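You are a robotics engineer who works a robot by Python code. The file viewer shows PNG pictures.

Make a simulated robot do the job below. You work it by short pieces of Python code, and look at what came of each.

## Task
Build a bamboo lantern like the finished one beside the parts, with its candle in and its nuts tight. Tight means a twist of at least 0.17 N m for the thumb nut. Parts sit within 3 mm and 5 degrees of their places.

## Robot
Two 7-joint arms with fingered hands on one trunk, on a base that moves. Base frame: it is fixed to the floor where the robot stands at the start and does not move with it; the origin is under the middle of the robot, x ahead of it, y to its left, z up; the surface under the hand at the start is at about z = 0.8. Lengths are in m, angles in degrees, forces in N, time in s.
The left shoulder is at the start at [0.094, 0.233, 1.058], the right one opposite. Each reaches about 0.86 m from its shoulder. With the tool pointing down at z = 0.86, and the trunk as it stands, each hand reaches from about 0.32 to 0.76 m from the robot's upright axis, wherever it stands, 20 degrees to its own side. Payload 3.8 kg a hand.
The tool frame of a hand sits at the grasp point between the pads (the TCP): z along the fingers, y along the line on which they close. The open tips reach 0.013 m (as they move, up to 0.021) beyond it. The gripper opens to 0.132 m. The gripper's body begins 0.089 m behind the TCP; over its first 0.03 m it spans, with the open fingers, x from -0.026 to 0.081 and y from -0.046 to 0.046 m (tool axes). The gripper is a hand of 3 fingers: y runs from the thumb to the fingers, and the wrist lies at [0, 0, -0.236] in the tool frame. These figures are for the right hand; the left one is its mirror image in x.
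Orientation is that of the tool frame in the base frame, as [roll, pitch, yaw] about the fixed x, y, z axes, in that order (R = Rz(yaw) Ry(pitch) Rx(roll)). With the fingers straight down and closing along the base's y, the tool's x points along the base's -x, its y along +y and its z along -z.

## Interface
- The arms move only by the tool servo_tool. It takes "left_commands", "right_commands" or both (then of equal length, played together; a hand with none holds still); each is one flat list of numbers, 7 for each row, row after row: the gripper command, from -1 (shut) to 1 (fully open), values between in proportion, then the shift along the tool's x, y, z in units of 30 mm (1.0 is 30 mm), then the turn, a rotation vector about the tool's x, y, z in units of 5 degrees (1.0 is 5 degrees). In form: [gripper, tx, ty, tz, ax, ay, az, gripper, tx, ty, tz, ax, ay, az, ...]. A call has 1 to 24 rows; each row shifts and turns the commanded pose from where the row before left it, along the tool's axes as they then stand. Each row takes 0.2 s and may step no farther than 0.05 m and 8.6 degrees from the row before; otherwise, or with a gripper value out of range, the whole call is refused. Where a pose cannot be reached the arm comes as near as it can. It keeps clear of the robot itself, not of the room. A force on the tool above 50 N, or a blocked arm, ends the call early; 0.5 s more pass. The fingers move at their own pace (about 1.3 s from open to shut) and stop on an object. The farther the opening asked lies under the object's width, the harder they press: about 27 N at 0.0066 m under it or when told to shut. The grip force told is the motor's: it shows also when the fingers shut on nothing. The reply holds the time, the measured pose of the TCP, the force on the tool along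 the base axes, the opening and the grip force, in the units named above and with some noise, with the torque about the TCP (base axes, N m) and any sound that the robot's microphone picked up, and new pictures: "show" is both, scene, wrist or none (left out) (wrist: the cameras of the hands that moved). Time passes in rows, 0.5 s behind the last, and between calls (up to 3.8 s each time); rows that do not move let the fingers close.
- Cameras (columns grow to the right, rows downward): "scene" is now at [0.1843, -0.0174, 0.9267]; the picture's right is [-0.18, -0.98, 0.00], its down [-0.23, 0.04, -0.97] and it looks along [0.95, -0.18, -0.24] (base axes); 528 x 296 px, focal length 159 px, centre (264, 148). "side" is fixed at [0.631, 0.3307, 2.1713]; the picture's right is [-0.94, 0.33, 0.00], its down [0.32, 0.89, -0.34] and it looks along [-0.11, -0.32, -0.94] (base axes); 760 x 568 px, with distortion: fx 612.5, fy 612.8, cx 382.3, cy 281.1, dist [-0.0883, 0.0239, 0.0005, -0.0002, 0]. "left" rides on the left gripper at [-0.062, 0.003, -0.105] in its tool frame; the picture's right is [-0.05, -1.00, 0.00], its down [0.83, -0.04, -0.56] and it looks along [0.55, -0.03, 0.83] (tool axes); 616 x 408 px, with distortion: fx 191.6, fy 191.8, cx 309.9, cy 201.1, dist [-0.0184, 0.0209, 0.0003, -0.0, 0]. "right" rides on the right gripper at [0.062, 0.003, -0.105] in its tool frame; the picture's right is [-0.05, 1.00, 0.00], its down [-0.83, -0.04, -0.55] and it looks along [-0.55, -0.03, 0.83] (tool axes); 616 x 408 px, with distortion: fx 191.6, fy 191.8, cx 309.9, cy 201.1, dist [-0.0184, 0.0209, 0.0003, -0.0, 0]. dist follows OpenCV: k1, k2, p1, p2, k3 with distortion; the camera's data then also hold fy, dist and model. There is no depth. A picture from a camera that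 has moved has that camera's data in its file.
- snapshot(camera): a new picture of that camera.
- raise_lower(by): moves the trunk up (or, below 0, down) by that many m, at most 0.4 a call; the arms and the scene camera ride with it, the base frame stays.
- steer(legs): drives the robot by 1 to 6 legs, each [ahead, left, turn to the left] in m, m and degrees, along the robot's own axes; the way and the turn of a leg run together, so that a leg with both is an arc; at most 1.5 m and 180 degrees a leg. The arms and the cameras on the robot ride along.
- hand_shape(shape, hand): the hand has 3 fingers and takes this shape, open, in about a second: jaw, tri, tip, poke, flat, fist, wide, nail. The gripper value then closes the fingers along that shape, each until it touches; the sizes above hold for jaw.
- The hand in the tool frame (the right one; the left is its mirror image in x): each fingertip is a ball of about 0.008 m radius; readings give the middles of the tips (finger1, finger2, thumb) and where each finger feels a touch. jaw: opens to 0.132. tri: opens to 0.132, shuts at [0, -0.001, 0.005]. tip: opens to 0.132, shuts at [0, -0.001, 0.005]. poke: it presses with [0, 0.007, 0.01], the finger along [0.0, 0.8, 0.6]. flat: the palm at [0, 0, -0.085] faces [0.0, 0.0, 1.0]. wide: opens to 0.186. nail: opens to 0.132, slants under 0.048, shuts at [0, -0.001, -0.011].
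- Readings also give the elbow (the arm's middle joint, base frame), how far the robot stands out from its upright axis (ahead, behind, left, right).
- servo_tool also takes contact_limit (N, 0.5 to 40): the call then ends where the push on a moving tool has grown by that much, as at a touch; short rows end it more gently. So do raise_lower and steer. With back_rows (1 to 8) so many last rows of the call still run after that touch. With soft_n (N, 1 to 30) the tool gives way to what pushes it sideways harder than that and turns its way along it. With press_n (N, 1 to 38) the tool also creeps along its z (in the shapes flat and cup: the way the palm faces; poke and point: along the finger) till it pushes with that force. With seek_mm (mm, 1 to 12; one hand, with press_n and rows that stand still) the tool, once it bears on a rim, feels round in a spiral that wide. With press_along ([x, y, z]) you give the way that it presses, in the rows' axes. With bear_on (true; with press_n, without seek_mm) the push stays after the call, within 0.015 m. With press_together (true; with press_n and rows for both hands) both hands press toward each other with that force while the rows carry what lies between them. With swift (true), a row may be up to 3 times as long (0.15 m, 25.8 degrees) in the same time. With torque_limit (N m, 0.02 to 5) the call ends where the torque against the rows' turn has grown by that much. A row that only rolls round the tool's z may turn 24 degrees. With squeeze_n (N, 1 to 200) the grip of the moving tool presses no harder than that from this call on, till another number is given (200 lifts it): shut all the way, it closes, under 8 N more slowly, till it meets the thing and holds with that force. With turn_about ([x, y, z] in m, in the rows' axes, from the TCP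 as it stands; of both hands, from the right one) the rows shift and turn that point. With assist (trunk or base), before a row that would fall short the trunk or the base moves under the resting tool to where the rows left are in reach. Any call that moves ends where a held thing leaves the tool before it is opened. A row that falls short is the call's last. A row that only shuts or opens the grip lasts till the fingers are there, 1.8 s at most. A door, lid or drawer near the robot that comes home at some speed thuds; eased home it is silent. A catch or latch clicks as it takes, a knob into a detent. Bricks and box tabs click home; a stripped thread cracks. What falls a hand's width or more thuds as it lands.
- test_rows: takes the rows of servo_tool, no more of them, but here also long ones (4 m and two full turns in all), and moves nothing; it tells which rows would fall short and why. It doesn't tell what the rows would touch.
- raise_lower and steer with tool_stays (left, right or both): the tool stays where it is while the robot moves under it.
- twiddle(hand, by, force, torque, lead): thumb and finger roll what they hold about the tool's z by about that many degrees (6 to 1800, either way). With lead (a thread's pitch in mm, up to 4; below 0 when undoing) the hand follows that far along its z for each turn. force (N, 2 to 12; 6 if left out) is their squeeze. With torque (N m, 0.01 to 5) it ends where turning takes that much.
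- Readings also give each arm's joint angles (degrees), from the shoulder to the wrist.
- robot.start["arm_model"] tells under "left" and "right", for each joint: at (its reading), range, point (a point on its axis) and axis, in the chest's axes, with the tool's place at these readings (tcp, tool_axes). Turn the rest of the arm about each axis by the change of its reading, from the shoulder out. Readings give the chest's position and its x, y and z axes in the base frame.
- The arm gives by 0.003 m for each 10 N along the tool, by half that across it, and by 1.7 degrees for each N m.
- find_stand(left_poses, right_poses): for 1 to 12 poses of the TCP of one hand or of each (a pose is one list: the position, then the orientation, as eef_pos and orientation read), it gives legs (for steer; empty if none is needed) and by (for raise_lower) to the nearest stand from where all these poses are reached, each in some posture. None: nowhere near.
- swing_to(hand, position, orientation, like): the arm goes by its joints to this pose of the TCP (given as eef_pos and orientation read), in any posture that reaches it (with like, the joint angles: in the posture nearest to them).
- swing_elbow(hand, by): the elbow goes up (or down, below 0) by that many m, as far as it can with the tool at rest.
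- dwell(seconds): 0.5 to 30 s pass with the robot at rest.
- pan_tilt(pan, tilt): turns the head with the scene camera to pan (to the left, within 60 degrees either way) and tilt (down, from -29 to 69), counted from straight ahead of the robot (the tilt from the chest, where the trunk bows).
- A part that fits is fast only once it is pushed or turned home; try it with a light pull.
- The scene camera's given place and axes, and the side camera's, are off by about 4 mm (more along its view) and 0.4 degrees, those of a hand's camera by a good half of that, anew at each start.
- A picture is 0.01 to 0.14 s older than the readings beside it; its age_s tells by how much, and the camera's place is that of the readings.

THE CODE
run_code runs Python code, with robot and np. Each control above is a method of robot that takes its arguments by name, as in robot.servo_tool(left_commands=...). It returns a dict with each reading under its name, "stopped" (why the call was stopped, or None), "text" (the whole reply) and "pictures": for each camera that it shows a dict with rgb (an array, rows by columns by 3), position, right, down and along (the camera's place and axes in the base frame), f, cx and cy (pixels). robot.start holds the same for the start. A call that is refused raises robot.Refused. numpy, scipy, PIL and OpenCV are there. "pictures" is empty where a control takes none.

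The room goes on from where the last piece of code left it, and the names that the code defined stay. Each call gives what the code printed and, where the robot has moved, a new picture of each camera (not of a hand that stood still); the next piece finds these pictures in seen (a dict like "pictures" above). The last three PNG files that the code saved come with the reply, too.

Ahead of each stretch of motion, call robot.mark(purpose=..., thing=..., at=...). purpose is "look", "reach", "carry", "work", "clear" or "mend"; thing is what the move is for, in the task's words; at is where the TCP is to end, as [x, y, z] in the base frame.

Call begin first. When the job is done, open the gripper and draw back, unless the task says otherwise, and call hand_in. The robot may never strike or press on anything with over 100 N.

Request:
begin()

```text
The code runs in /workdir/runs/start0.
clock: 0.0
left_eef_pos: [0.4382, 0.0169, 1.01]
left_orientation: [179.9, 0.0, -180.0]
left_ft_force: [0.8, -0.2, -0.1]
left_torque: [0.0, -0.01, 0.0]
left_gripper_width: 0.132
left_finger_force: 0.0
left_shape: jaw
left_fingertips: [[-0.0123, 0.0735, 0.005], [0.0118, 0.0738, 0.0046], [0.0001, -0.0753, 0.0038]]
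left_joint angles: [126.2, 43.2, -56.1, 98.6, -74.0, 110.2, -1.7]
left_elbow: [0.4046, 0.2909, 1.1354]
right_eef_pos: [0.323, -0.2976, 1.1303]
right_orientation: [179.9, 0.1, 179.9]
right_ft_force: [0.8, 0.2, 0.5]
right_torque: [0.01, -0.01, -0.03]
right_gripper_width: 0.132
right_finger_force: 0.1
right_shape: jaw
right_fingertips: [[0.0118, 0.0732, 0.005], [-0.0117, 0.0741, 0.0046], [-0.0006, -0.0752, 0.0042]]
right_joint angles: [37.6, 130.1, 32.7, 107.2, -38.7, 108.8, 136.1]
right_elbow: [0.119, -0.4789, 1.248]
trunk travel left (down, up): [-0.35, 0.132]
robot x, y, heading: [-0.0016, -0.0007, -0.1]
stands out: [0.526, 0.28, 0.356, 0.561]
chest position: [0.0453, 0.0002, 1.0482]
chest axes: [[0.874, 0.0, -0.4859], [0.0, 1.0, 0.0], [0.4859, 0.0, 0.874]]
head pan, tilt: [-10.6, 13.7]
at 0 s; pictures: scene, right, left, side
```

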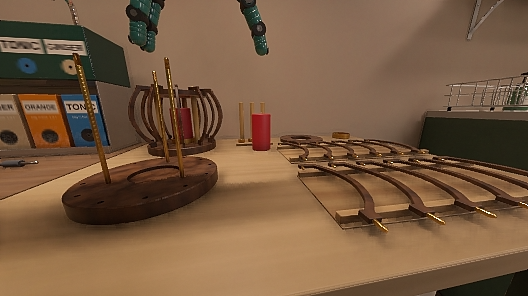

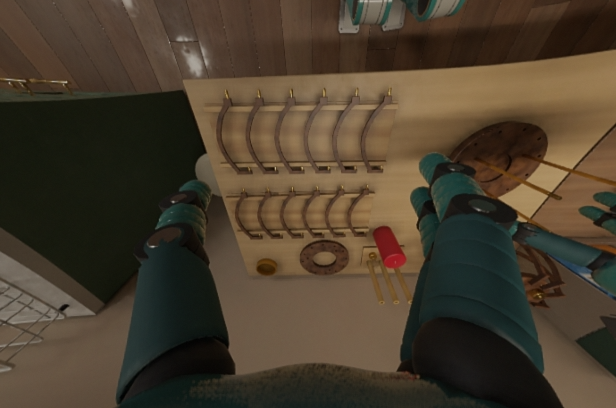

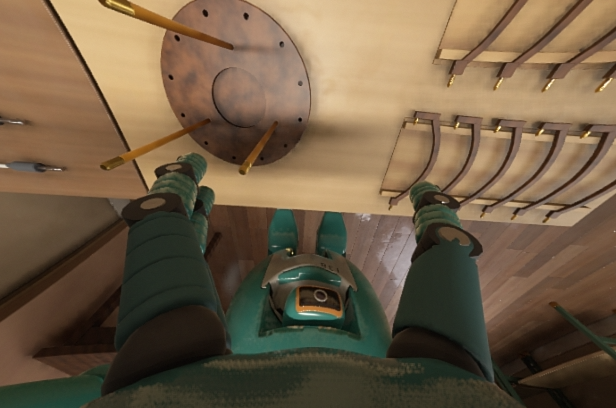

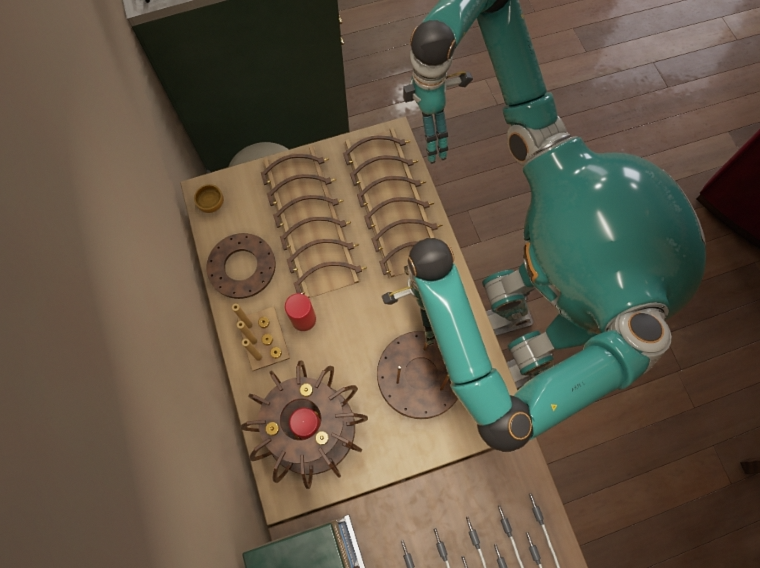

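```python
import numpy as np, cv2, json
from PIL import Image
print(robot.start.keys())
for k,v in robot.start['pictures'].items():
    print(k, {a:(b if a!='rgb' else b.shape) for a,b in v.items()})
print(robot.start['arm_model'])
print(robot.start['text'])
def crop(pic, box, s, name):
    im = Image.fromarray(pic['rgb'] if isinstance(pic,dict) else pic).crop(box)
    im = im.resize((int(im.width*s), int(im.height*s)), Image.BICUBIC)
    im.save(name); return im
P0 = robot.start['pictures']
crop(P0['side'], (170,100,480,520), 3.2, 'a.png')
crop(P0['scene'], (0,0,528,296), 3, 'b.png')
crop(P0['right'], (180,60,616,330), 3.5, 'c.png')
```

```text
dict_keys(['stopped', 'text', 'clock', 'left_eef_pos', 'left_orientation', 'left_ft_force', 'left_torque', 'left_gripper_width', 'left_finger_force', 'left_shape', 'left_fingertips', 'left_joint angles', 'left_elbow', 'right_eef_pos', 'right_orientation', 'right_ft_force', 'right_torque', 'right_gripper_width', 'right_finger_force', 'right_shape', 'right_fingertips', 'right_joint angles', 'right_elbow', 'trunk travel left (down, up)', 'robot x, y, heading', 'stands out', 'chest position', 'chest axes', 'head pan, tilt', 'pictures', 'arm_model'])
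scene {'position': array([ 0.1843, -0.0174,  0.9267]), 'right': array([-0.1845, -0.9828,  0.    ]), 'down': array([-0.2332,  0.0438, -0.9715]), 'along': array([ 0.9548, -0.1792, -0.2372]), 'f': 158.7, 'cx': 264.0, 'cy': 148.0, 'age_s': 0.047, 'rgb': (296, 528, 3)}
right {'position': array([ 0.2622, -0.2938,  1.2328]), 'right': array([5.430e-02, 9.985e-01, 4.000e-04]), 'down': array([ 0.8307, -0.0453,  0.5549]), 'along': array([ 0.554 , -0.0298, -0.832 ]), 'f': 191.6, 'cx': 309.9, 'cy': 201.1, 'fy': 191.8, 'dist': array([-0.0184,  0.0209,  0.0003, -0.    ,  0.    ]), 'model': 'radial', 'age_s': 0.041, 'rgb': (408, 616, 3)}
left {'position': array([0.5004, 0.0186, 1.1141]), 'right': array([ 0.0541, -0.9985,  0.0012]), 'down': array([-0.8308, -0.0443,  0.5549]), 'along': array([-0.554 , -0.0309, -0.8319]), 'f': 191.6, 'cx': 309.9, 'cy': 201.1, 'fy': 191.8, 'dist': array([-0.0184,  0.0209,  0.0003, -0.    ,  0.    ]), 'model': 'radial', 'age_s': 0.05, 'rgb': (408, 616, 3)}
side {'position': array([0.631 , 0.3307, 2.1713]), 'right': array([-0.9423,  0.3349,  0.    ]), 'down': array([ 0.315 ,  0.8864, -0.3394]), 'along': array([-0.1136, -0.3198, -0.9407]), 'f': 612.5, 'cx': 382.3, 'cy': 281.1, 'fy': 612.8, 'dist': array([-0.0883,  0.0239,  0.0005, -0.0002,  0.    ]), 'model': 'radial', 'age_s': 0.077, 'rgb': (568, 760, 3)}
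{'left': {'at': [126.23, 43.23, -56.08, 98.59, -73.96, 110.21, -1.65], 'range': [[-66.0, 170.0], [-23.0, 147.0], [-147.0, 147.0], [2.0, 144.0], [-164.0, 164.0], [-115.0, 115.0], [-172.0, 172.0]], 'point': [[0.02, 0.1739, 0.0], [0.0365, 0.2333, 0.031], [0.1066, 0.2587, 0.0926], [0.2691, 0.2911, 0.2487], [0.2764, 0.2054, 0.2992], [0.2473, 0.0156, 0.363], [0.274, 0.0156, 0.315]], 'axis': [[0.0, -0.9553, -0.2955], [-0.591, -0.2384, 0.7706], [-0.7248, -0.2625, -0.637], [0.6881, -0.3239, -0.6493], [0.1438, 0.938, -0.3156], [0.8736, 0.0295, 0.4857], [-0.4859, 0.0002, 0.874]], 'slides': [False, False, False, False, False, False, False], 'tcp': [0.3621, 0.0156, 0.1565], 'tool_axes': [[-0.874, -0.0006, -0.4859], [-0.0005, 1.0, -0.0004], [0.4859, -0.0002, -0.874]]}, 'right': {'at': [37.61, 130.08, 32.67, 107.23, -38.68, 108.76, 136.1], 'range': [[-66.0, 170.0], [-23.0, 147.0], [-147.0, 147.0], [2.0, 144.0], [-164.0, 164.0], [-115.0, 115.0], [-172.0, 172.0]], 'point': [[0.02, -0.1739, 0.0], [0.0325, -0.2417, 0.004], [0.0095, -0.318, 0.0589], [-0.0333, -0.4822, 0.2106], [0.0029, -0.4354, 0.2909], [0.0874, -0.2975, 0.4125], [0.1142, -0.2975, 0.3644]], 'axis': [[0.0, -0.9553, 0.2955], [-0.7922, -0.1803, -0.583], [-0.2374, -0.789, 0.5667], [-0.9008, 0.3971, 0.1755], [0.4175, 0.6815, 0.601], [-0.6289, 0.6941, -0.3503], [0.4868, 0.0001, -0.8735]], 'slides': [False, False, False, False, False, False, False], 'tcp': [0.2024, -0.2975, 0.206], 'tool_axes': [[-0.8735, 0.001, -0.4868], [0.0008, 1.0, 0.0006], [0.4868, 0.0001, -0.8735]]}}
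clock: 0.0
left_eef_pos: [0.4382, 0.0169, 1.01]
left_orientation: [179.9, 0.0, -180.0]
left_ft_force: [0.8, -0.2, -0.1]
left_torque: [0.0, -0.01, 0.0]
left_gripper_width: 0.132
left_finger_force: 0.0
left_shape: jaw
left_fingertips: [[-0.0123, 0.0735, 0.005], [0.0118, 0.0738, 0.0046], [0.0001, -0.0753, 0.0038]]
left_joint angles: [126.2, 43.2, -56.1, 98.6, -74.0, 110.2, -1.7]
left_elbow: [0.4046, 0.2909, 1.1354]
right_eef_pos: [0.323, -0.2976, 1.1303]
right_orientation: [179.9, 0.1, 179.9]
right_ft_force: [0.8, 0.2, 0.5]
right_torque: [0.01, -0.01, -0.03]
right_gripper_width: 0.132
right_finger_force: 0.1
right_shape: jaw
right_fingertips: [[0.0118, 0.0732, 0.005], [-0.0117, 0.0741, 0.0046], [-0.0006, -0.0752, 0.0042]]
right_joint angles: [37.6, 130.1, 32.7, 107.2, -38.7, 108.8, 136.1]
right_elbow: [0.119, -0.4789, 1.248]
trunk travel left (down, up): [-0.35, 0.132]
robot x, y, heading: [-0.0016, -0.0007, -0.1]
stands out: [0.526, 0.28, 0.356, 0.561]
chest position: [0.0453, 0.0002, 1.0482]
chest axes: [[0.874, 0.0, -0.4859], [0.0, 1.0, 0.0], [0.4859, 0.0, 0.874]]
head pan, tilt: [-10.6, 13.7]
at 0 s; pictures: a.png, b.png, c.png
```

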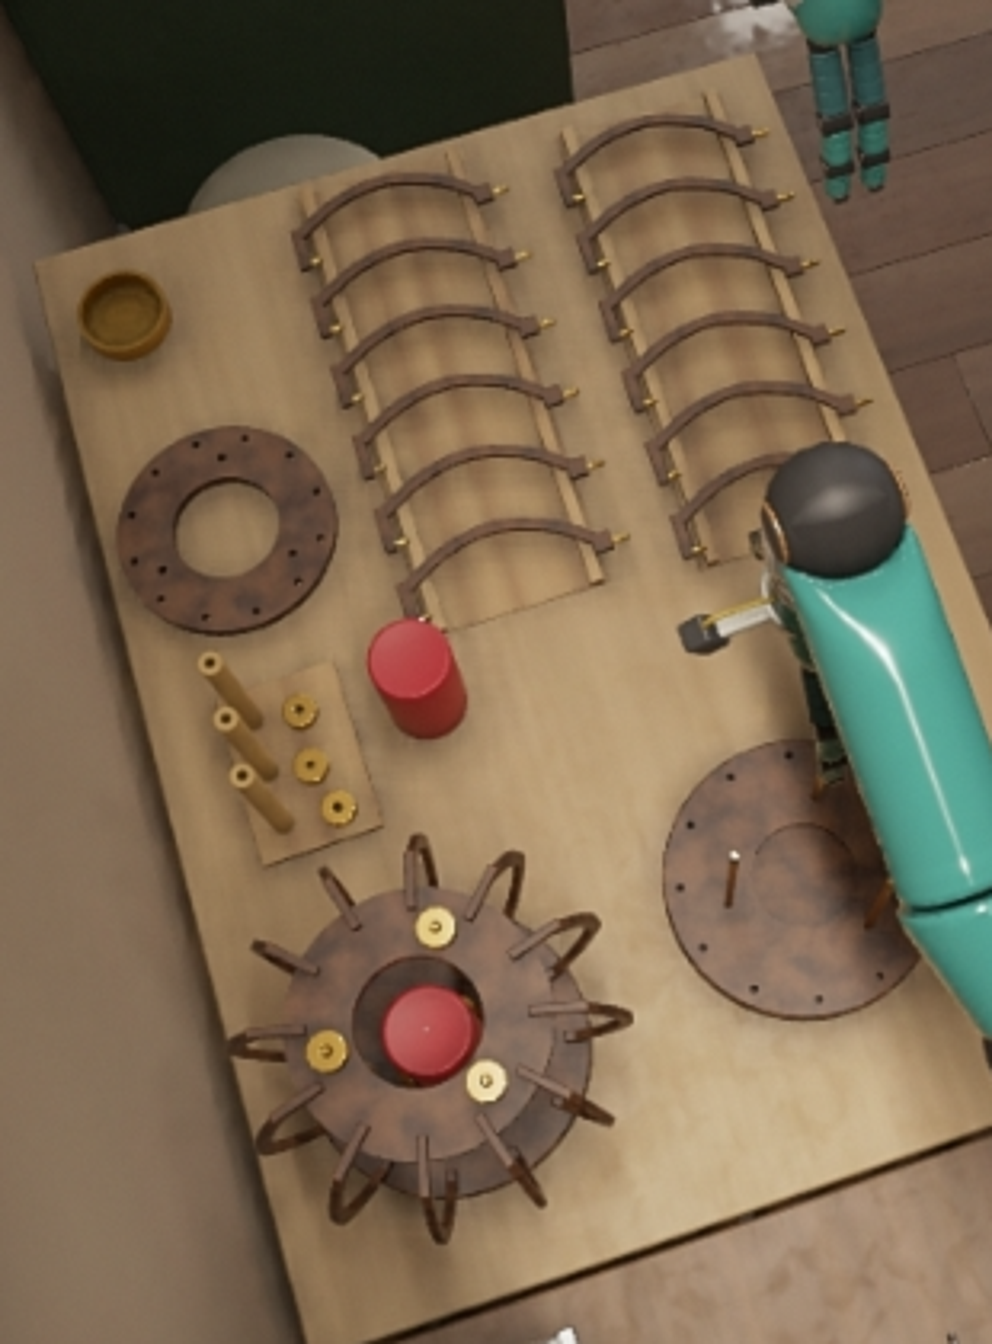

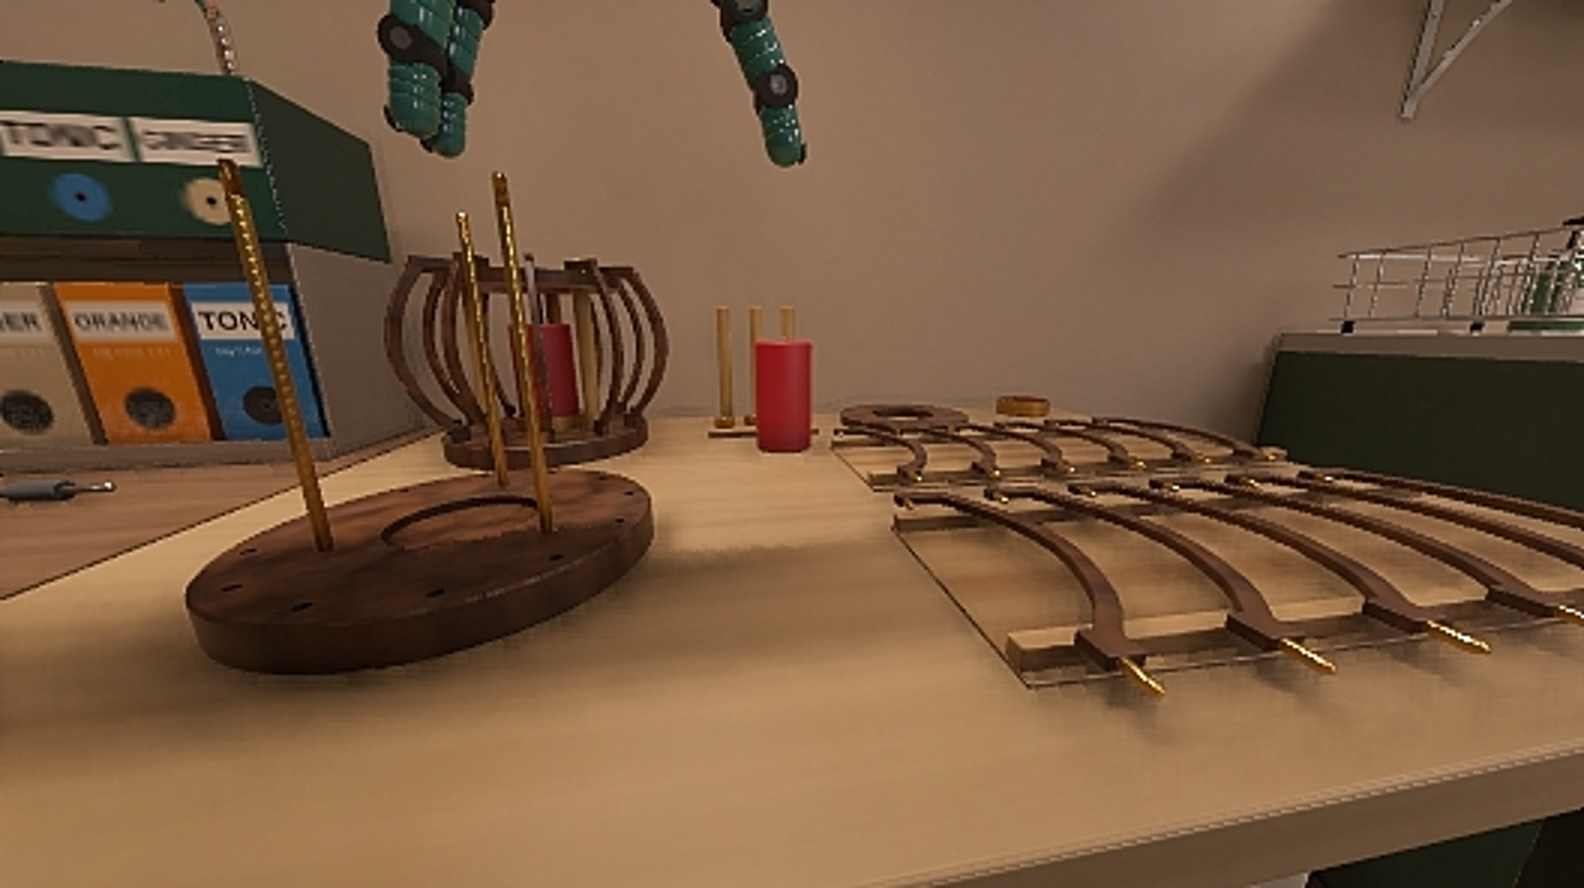

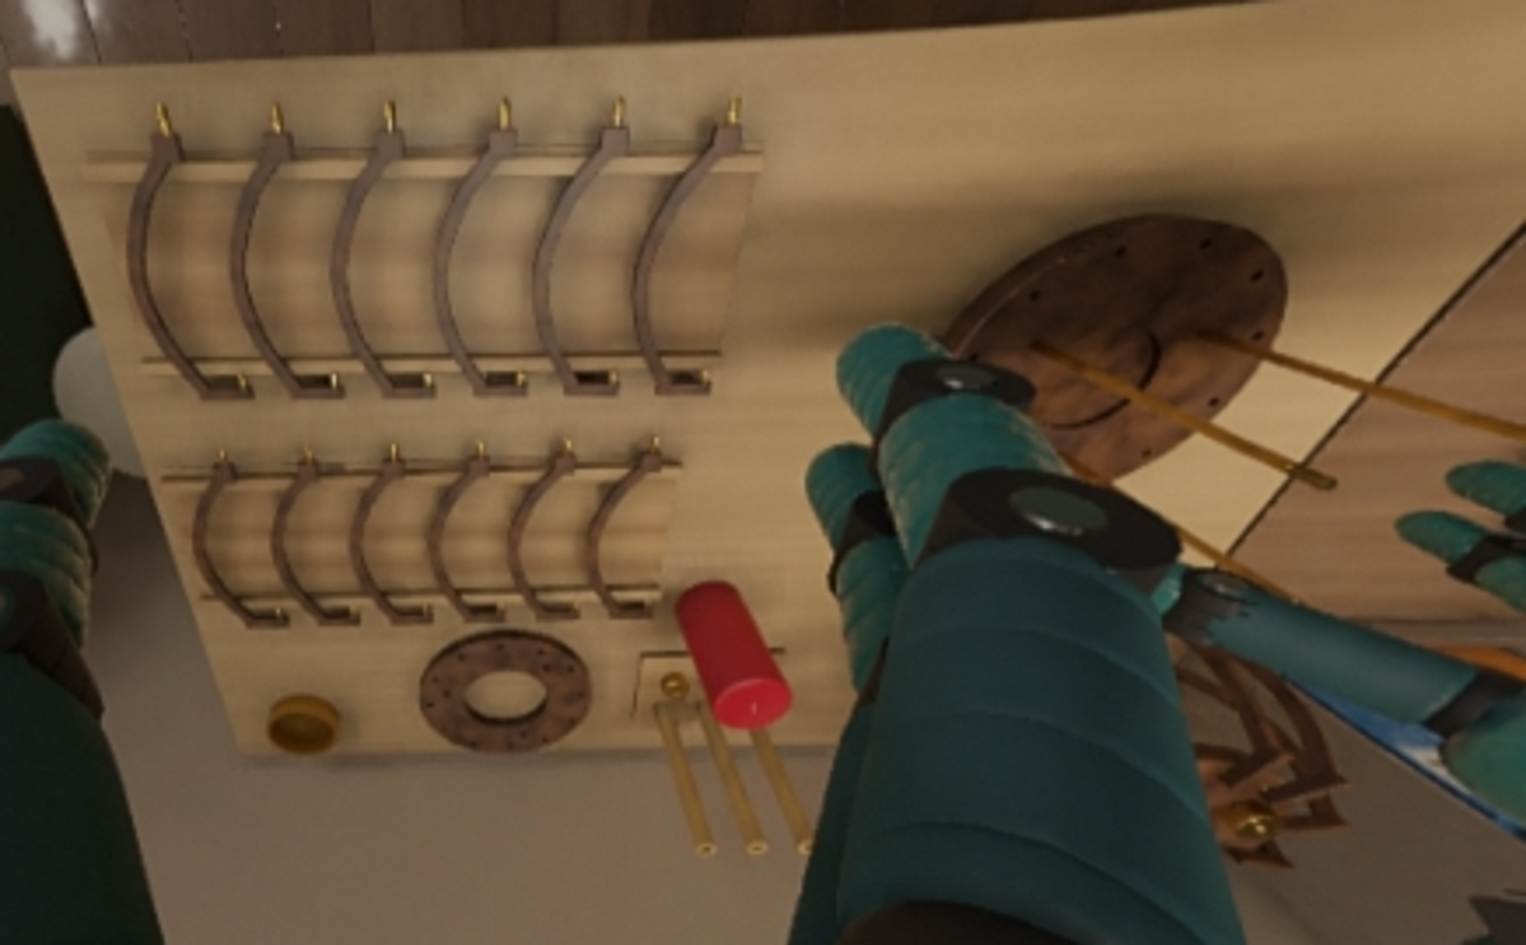

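```python
from scipy.spatial.transform import Rotation as Rot
from scipy.optimize import least_squares
np.set_printoptions(precision=4, suppress=True, linewidth=160)
def Kd(p):
    K=np.array([[p['f'],0,p['cx']],[0,p.get('fy',p['f']),p['cy']],[0,0,1.]])
    return K, np.array(p.get('dist',np.zeros(5)),float)
def Rc(p):
    R=np.array([p['right'],p['down'],p['along']],float)
    u,s,vt=np.linalg.svd(R); return u@vt
def proj(p,X):
    X=np.atleast_2d(np.array(X,float)); K,d=Kd(p)
    Y=(X-p['position'])@Rc(p).T
    x=Y[:,0]/Y[:,2]; y=Y[:,1]/Y[:,2]; r2=x*x+y*y
    k=1+d[0]*r2+d[1]*r2*r2+d[4]*r2**3
    xd=x*k+2*d[2]*x*y+d[3]*(r2+2*x*x); yd=y*k+d[2]*(r2+2*y*y)+2*d[3]*x*y
    return np.stack([K[0,0]*xd+K[0,2],K[1,1]*yd+K[1,2]],1)
def ray(p,uv):
    K,d=Kd(p); uv=np.atleast_2d(np.array(uv,float))
    n=cv2.undistortPointsIter(uv.reshape(-1,1,2),K,d,None,None,(3,50,1e-9)).reshape(-1,2)
    v=np.c_[n,np.ones(len(n))]@Rc(p)
    return v/np.linalg.norm(v,axis=1,keepdims=True)
def onz(p,uv,z):
    v=ray(p,uv); t=(z-p['position'][2])/v[:,2]
    return p['position']+v*t[:,None]
def tri(obs):
    A=np.zeros((3,3)); b=np.zeros(3)
    for p,uv in obs:
        v=ray(p,uv)[0]; M=np.eye(3)-np.outer(v,v); A+=M; b+=M@p['position']
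    X=np.linalg.solve(A,b)
    return X,[np.round(proj(p,X)[0]-uv,2) for p,uv in obs]
def snap(cam,n=1):
    ps=[robot.snapshot(camera=cam)['pictures'][cam] for i in range(n)]
    p=dict(ps[-1]); p['rgb']=np.mean([q['rgb'].astype(float) for q in ps],0).round().astype(np.uint8)
    for k in ('position','right','down','along'): p[k]=np.mean([q[k] for q in ps],0)
    return p
def zoom(p,box,s,name,pts=None,gamma=1.0,grid=10,lines=None):
    rgb=p['rgb'] if isinstance(p,dict) else p
    x0,y0,x1,y1=[int(round(b)) for b in box]
    W,H=int((x1-x0)*s),int((y1-y0)*s)
    M=np.array([[s,0,-s*x0+(s-1)/2],[0,s,-s*y0+(s-1)/2]],float)
    im=cv2.warpAffine(rgb,M,(W,H),flags=cv2.INTER_CUBIC)
    if gamma!=1: im=(255*(im/255.)**gamma).astype(np.uint8)
    im=np.ascontiguousarray(im)
    f=lambda u,v:(int(round(s*(u-x0)+(s-1)/2)),int(round(s*(v-y0)+(s-1)/2)))
    if grid:
        for u in range((x0//grid+1)*grid,x1,grid):
            a=f(u,y0)[0]; cv2.line(im,(a,0),(a,8),(255,255,0),1); cv2.putText(im,str(u),(a-12,20),0,0.38,(255,255,0),1)
        for v in range((y0//grid+1)*grid,y1,grid):
            a=f(x0,v)[1]; cv2.line(im,(0,a),(8,a),(255,255,0),1); cv2.putText(im,str(v),(10,a+4),0,0.38,(255,255,0),1)
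    if lines is not None:
        for L in lines:
            q=np.array([f(u,v) for u,v in L],np.int32); cv2.polylines(im,[q],False,(0,255,0),1,cv2.LINE_AA)
    if pts is not None:
        for u,v in pts:
            if np.isfinite(u) and abs(u)<5000 and abs(v)<5000: cv2.drawMarker(im,f(u,v),(0,255,255),cv2.MARKER_CROSS,7,1)
    if name: Image.fromarray(im).save(name)
    return im
import time
t=time.time()
A0={c:snap(c,6) for c in ('side','scene','left','right')}
print(time.time()-t, robot.snapshot(camera='side')['clock'])
zoom(A0['side'],(225,345,385,500),8,'a.png',gamma=0.8)
zoom(A0['scene'],(115,45,285,175),9,'b.png',gamma=0.7)
zoom(A0['left'],(90,0,330,190),6,'c.png',gamma=0.8)
```

```text
Traceback (most recent call last):
  File "code2", line 62, in <module>
    print(time.time()-t, robot.snapshot(camera='side')['clock'])
                         ~~~~~~~~~~~~~~~~~~~~~~~~~~~~~^^^^^^^^^
KeyError: 'clock'
at 0 s; pictures: none, as the robot has not moved
```

```python
r=robot.snapshot(camera='side'); print(r.keys(), r['text'])
zoom(A0['side'],(225,345,385,500),8,'a.png',gamma=0.8)
zoom(A0['scene'],(115,45,285,175),9,'b.png',gamma=0.7)
zoom(A0['left'],(90,0,330,190),6,'c.png',gamma=0.8)
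```

```text
dict_keys(['stopped', 'text', 'taken', 'pictures']) taken
at 0 s; pictures: a.png, b.png, c.png
```

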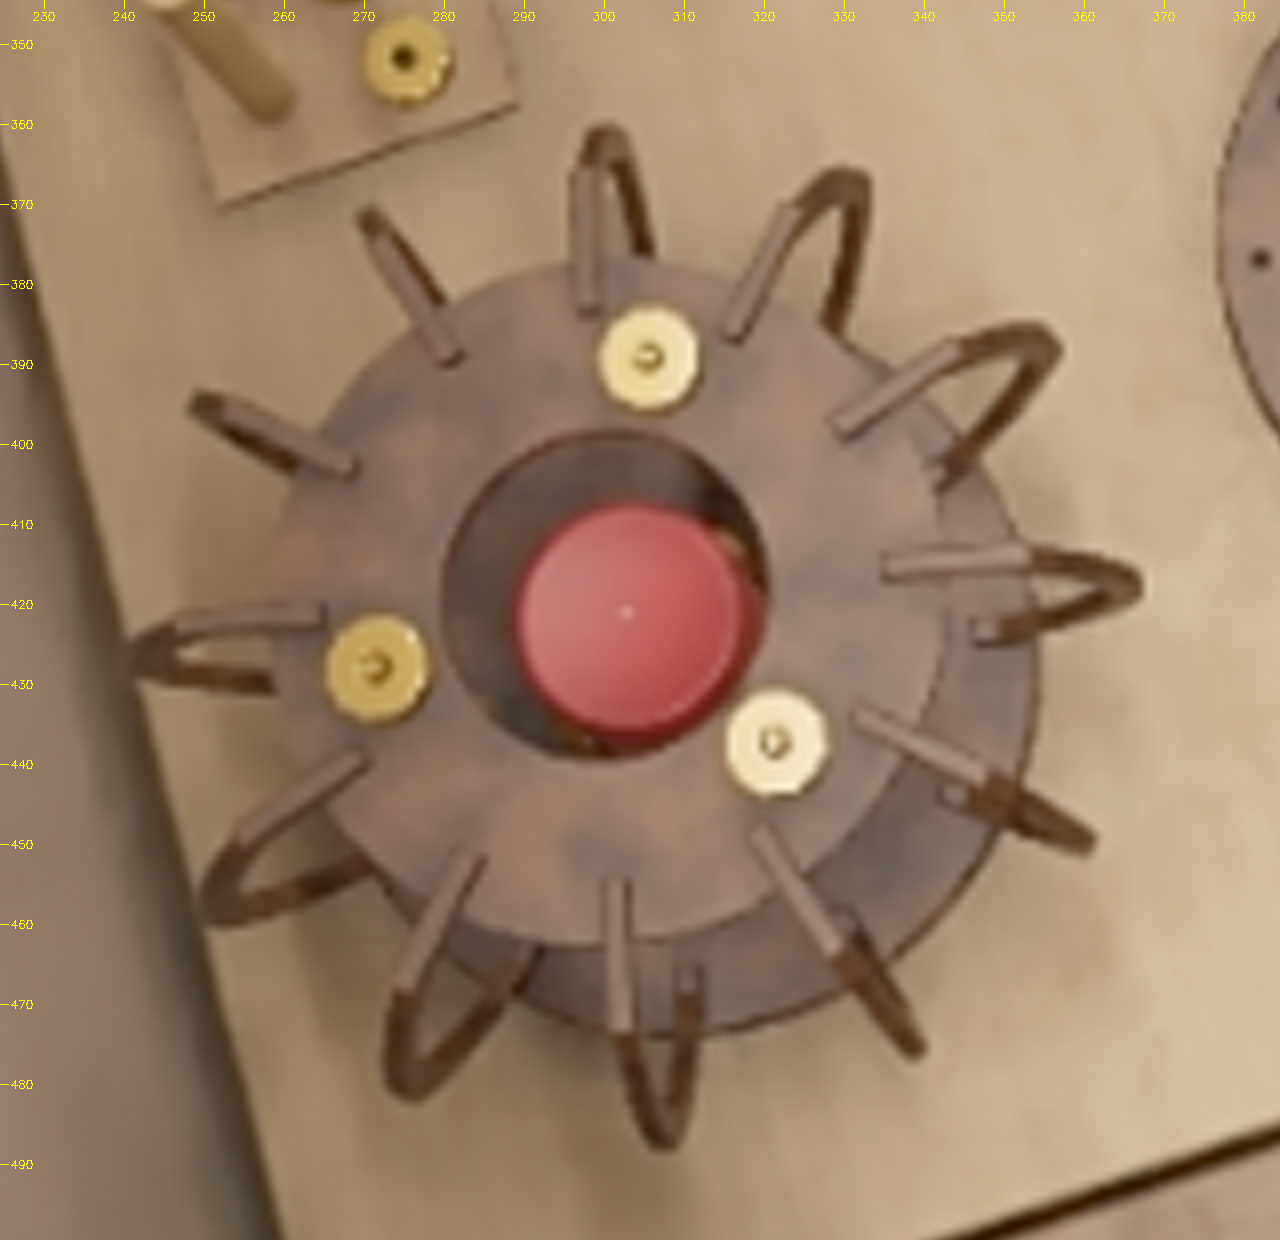

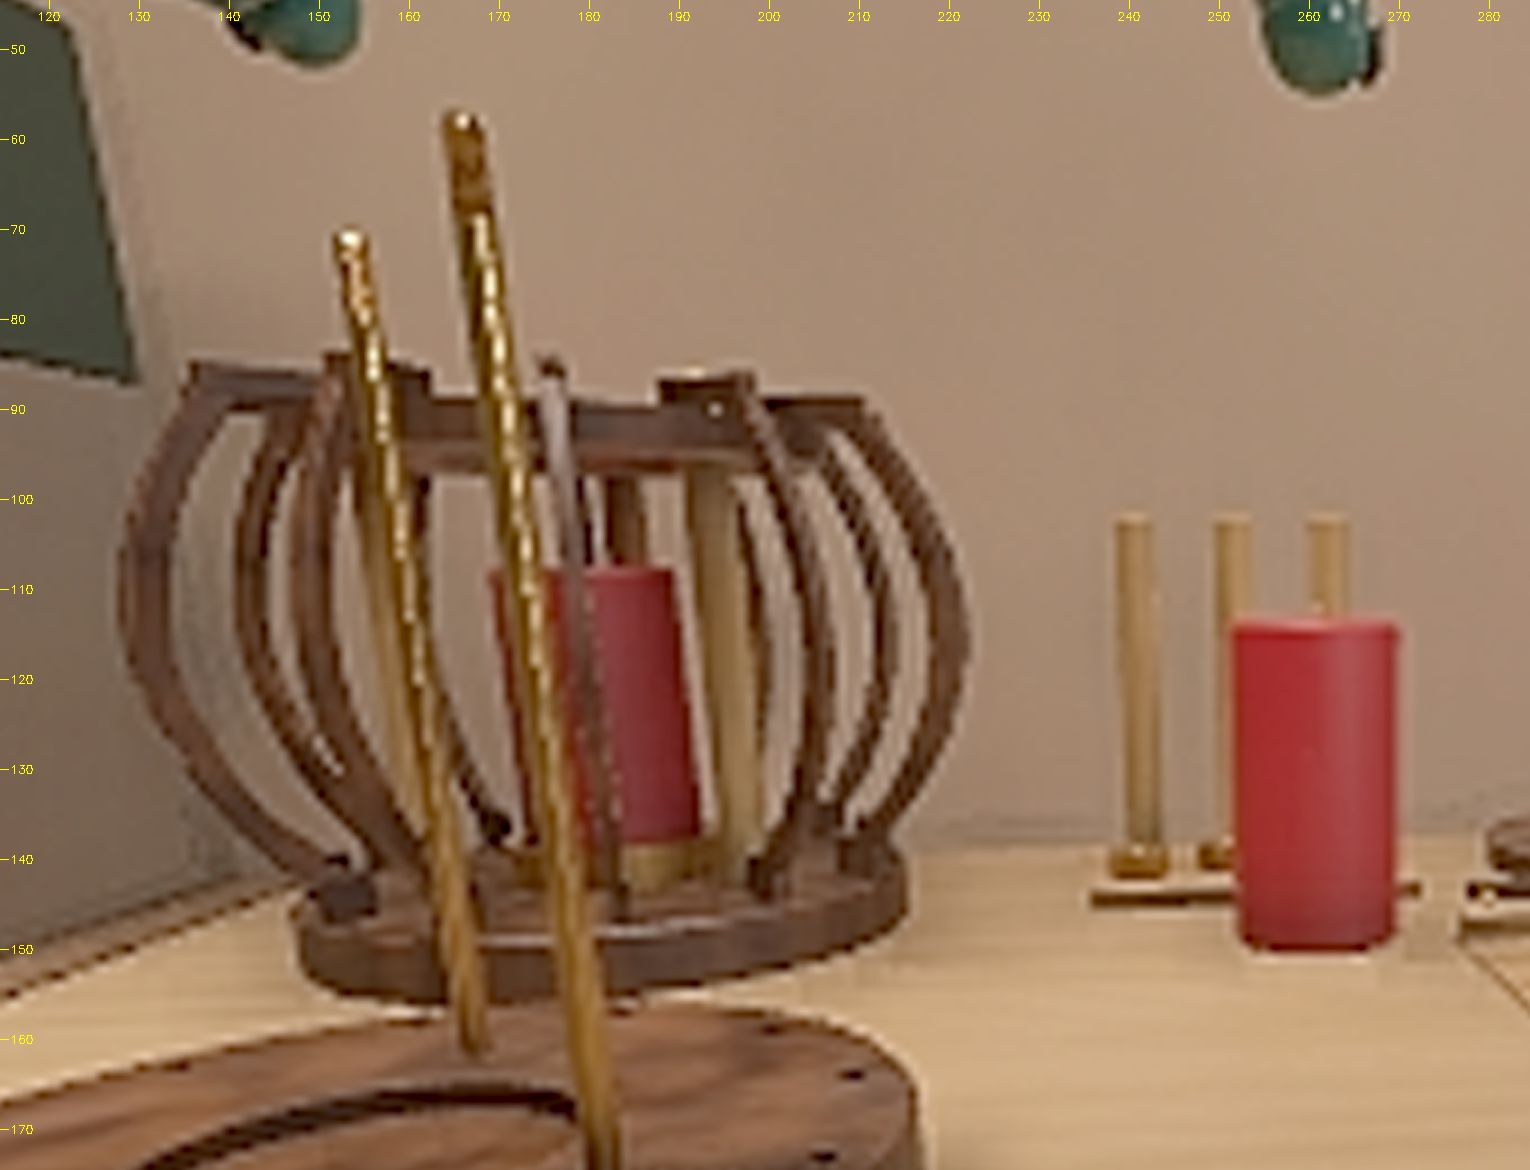

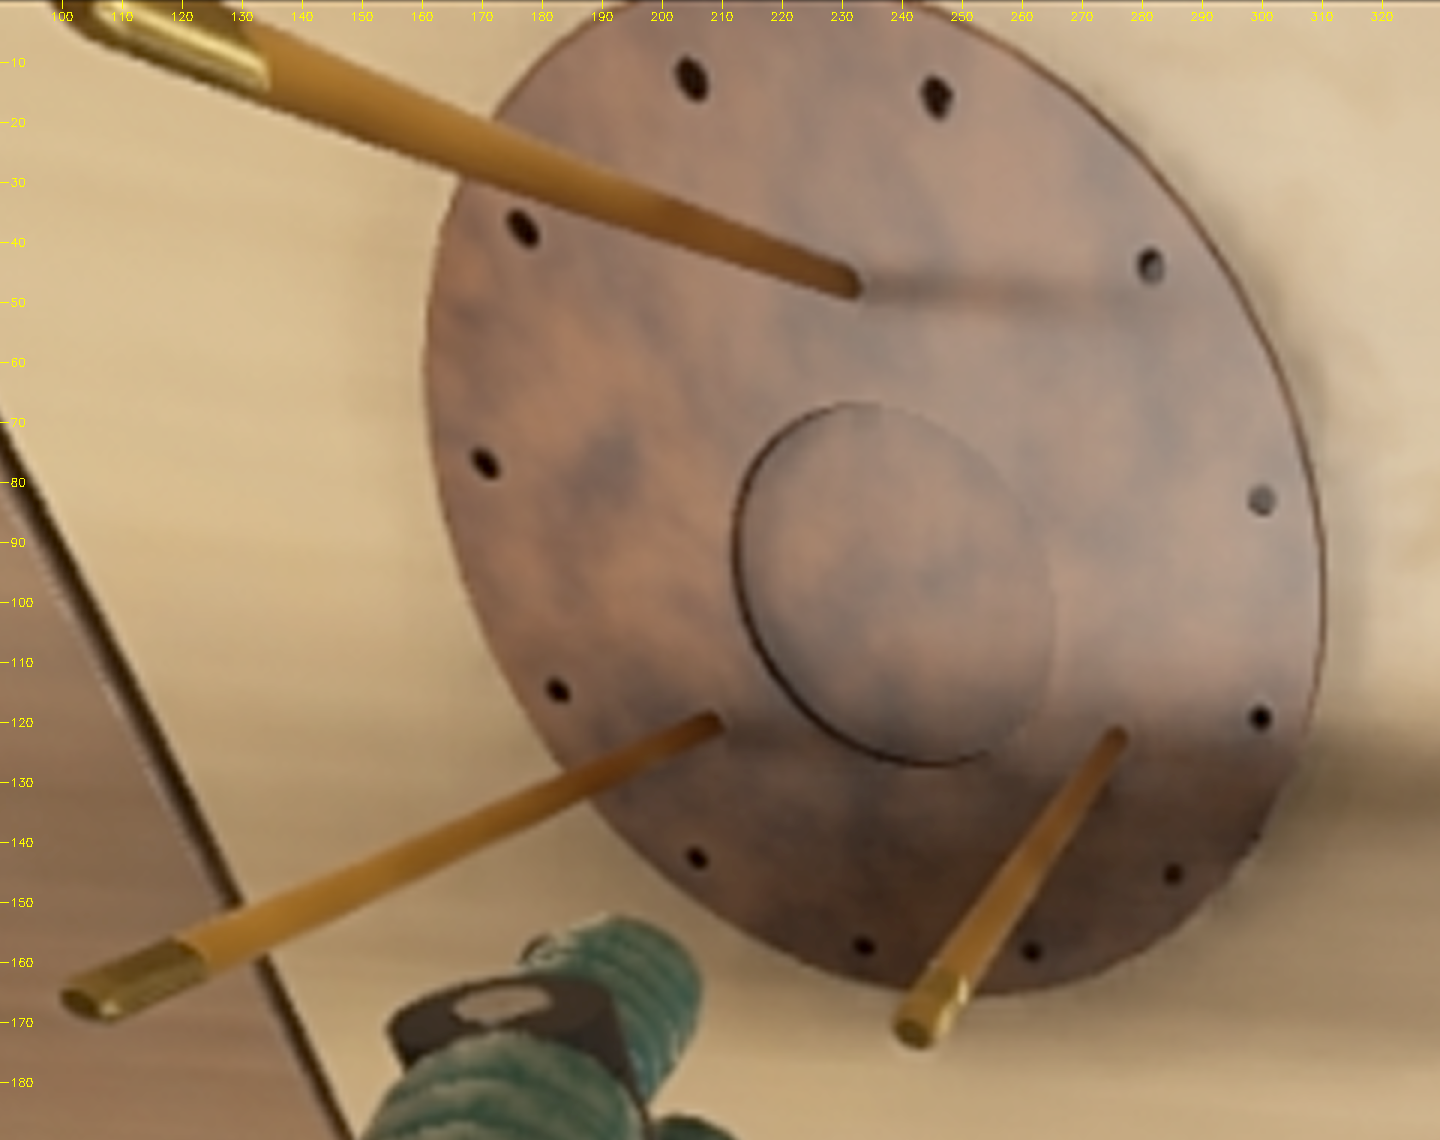

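```python
zoom(A0['side'],(185,175,325,375),7,'a.png',gamma=0.8)
zoom(A0['left'],(370,0,616,230),6,'b.png',gamma=0.8)
zoom(A0['side'],(255,120,455,305),7,'c.png',gamma=0.8)
```

```text
at 0 s; pictures: a.png, b.png, c.png
```

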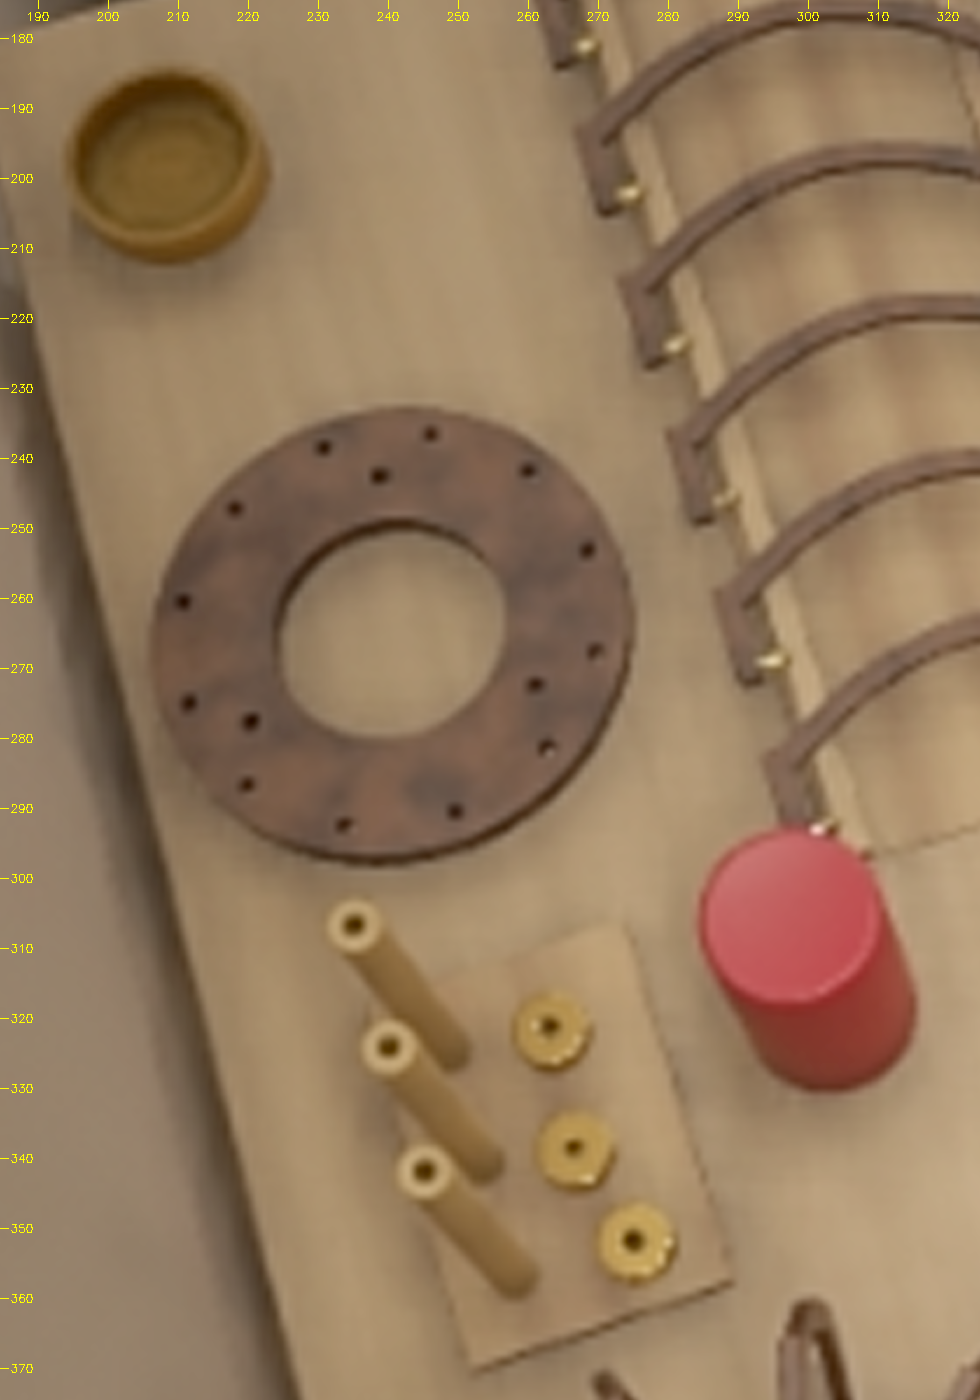

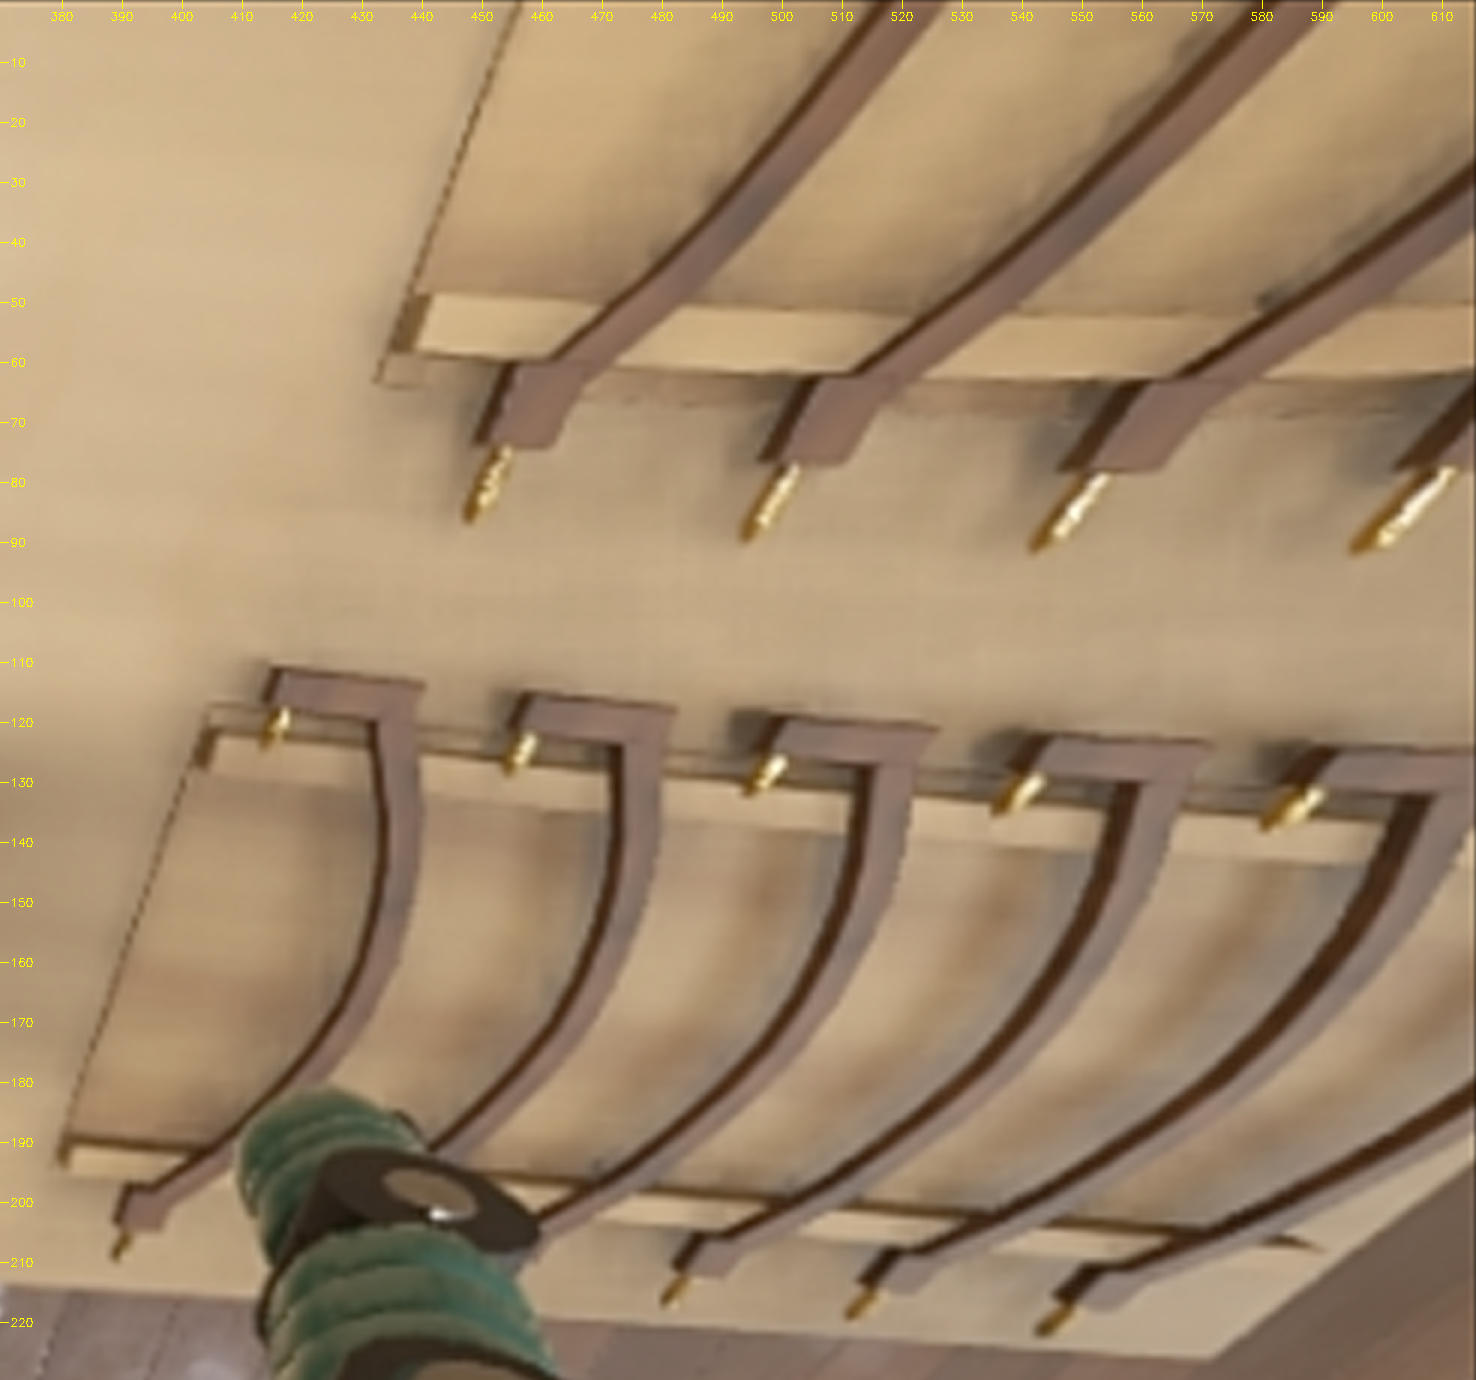

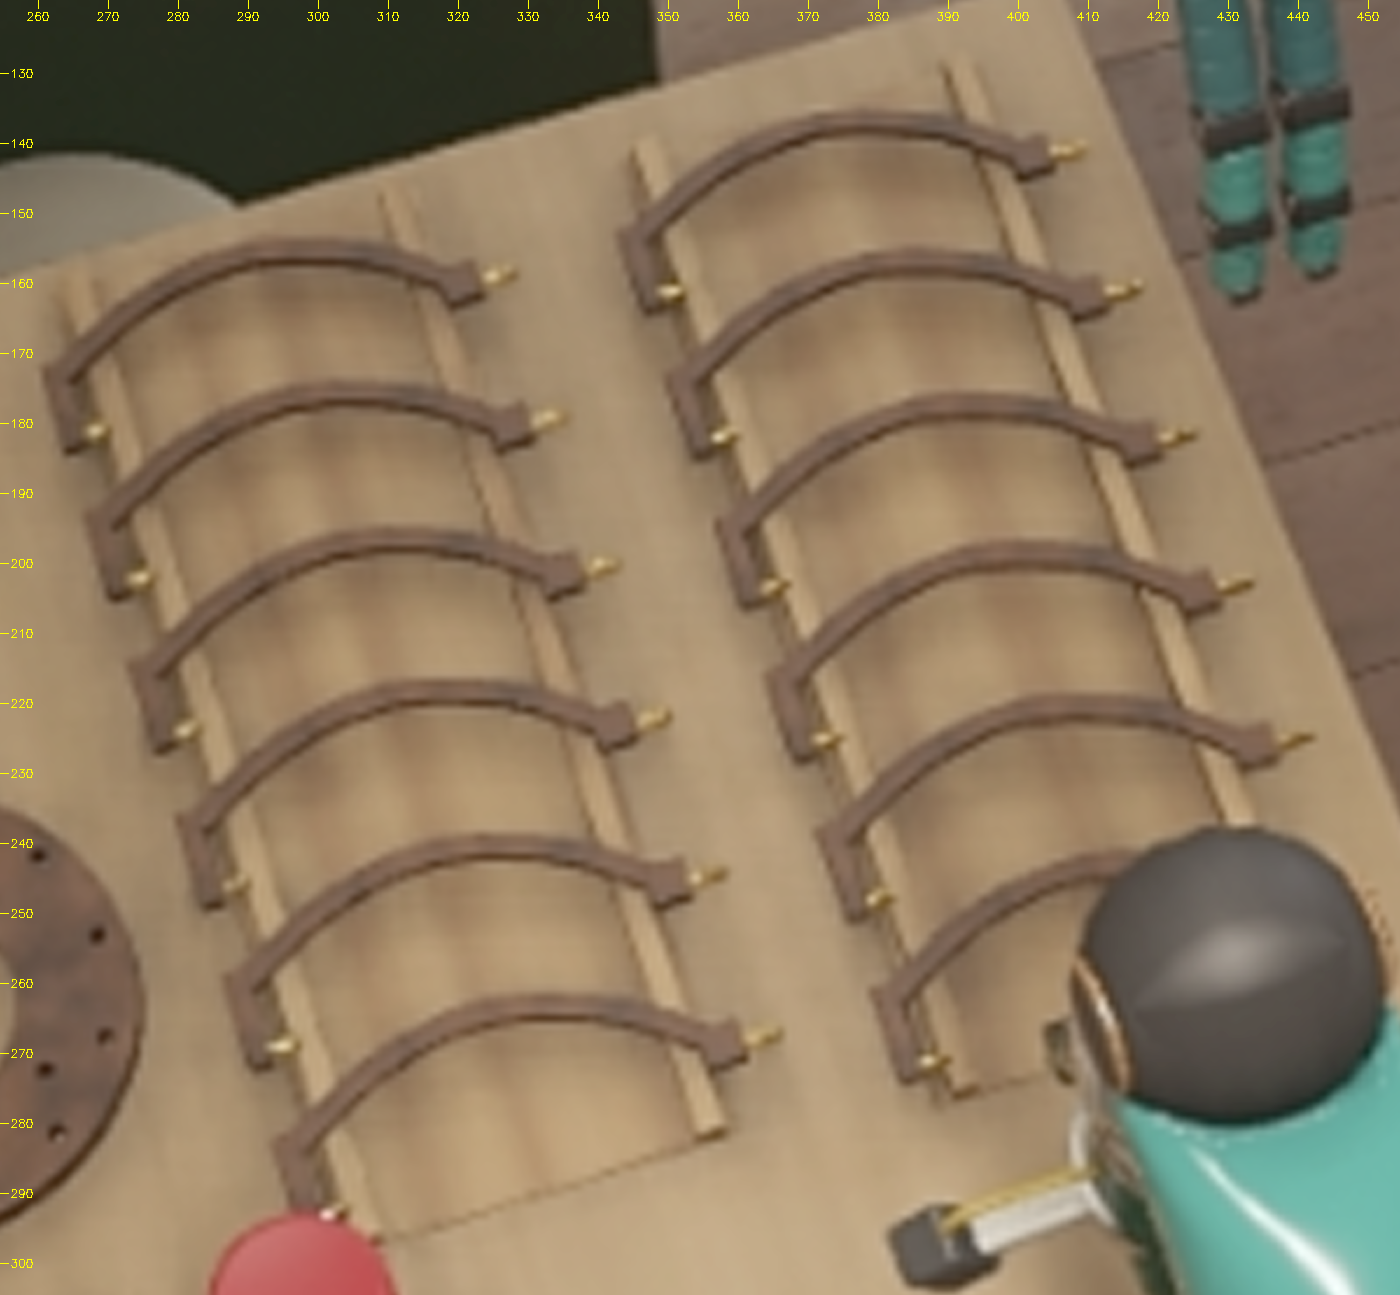

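```python
zoom(A0['side'],(370,320,470,425),10,'a.png',gamma=0.8)
zoom(A0['scene'],(50,40,230,235),7,'b.png',gamma=0.6)
zoom(A0['right'],(440,110,616,240),8,'c.png',gamma=0.6)
```

```text
at 0 s; pictures: a.png, b.png, c.png
```

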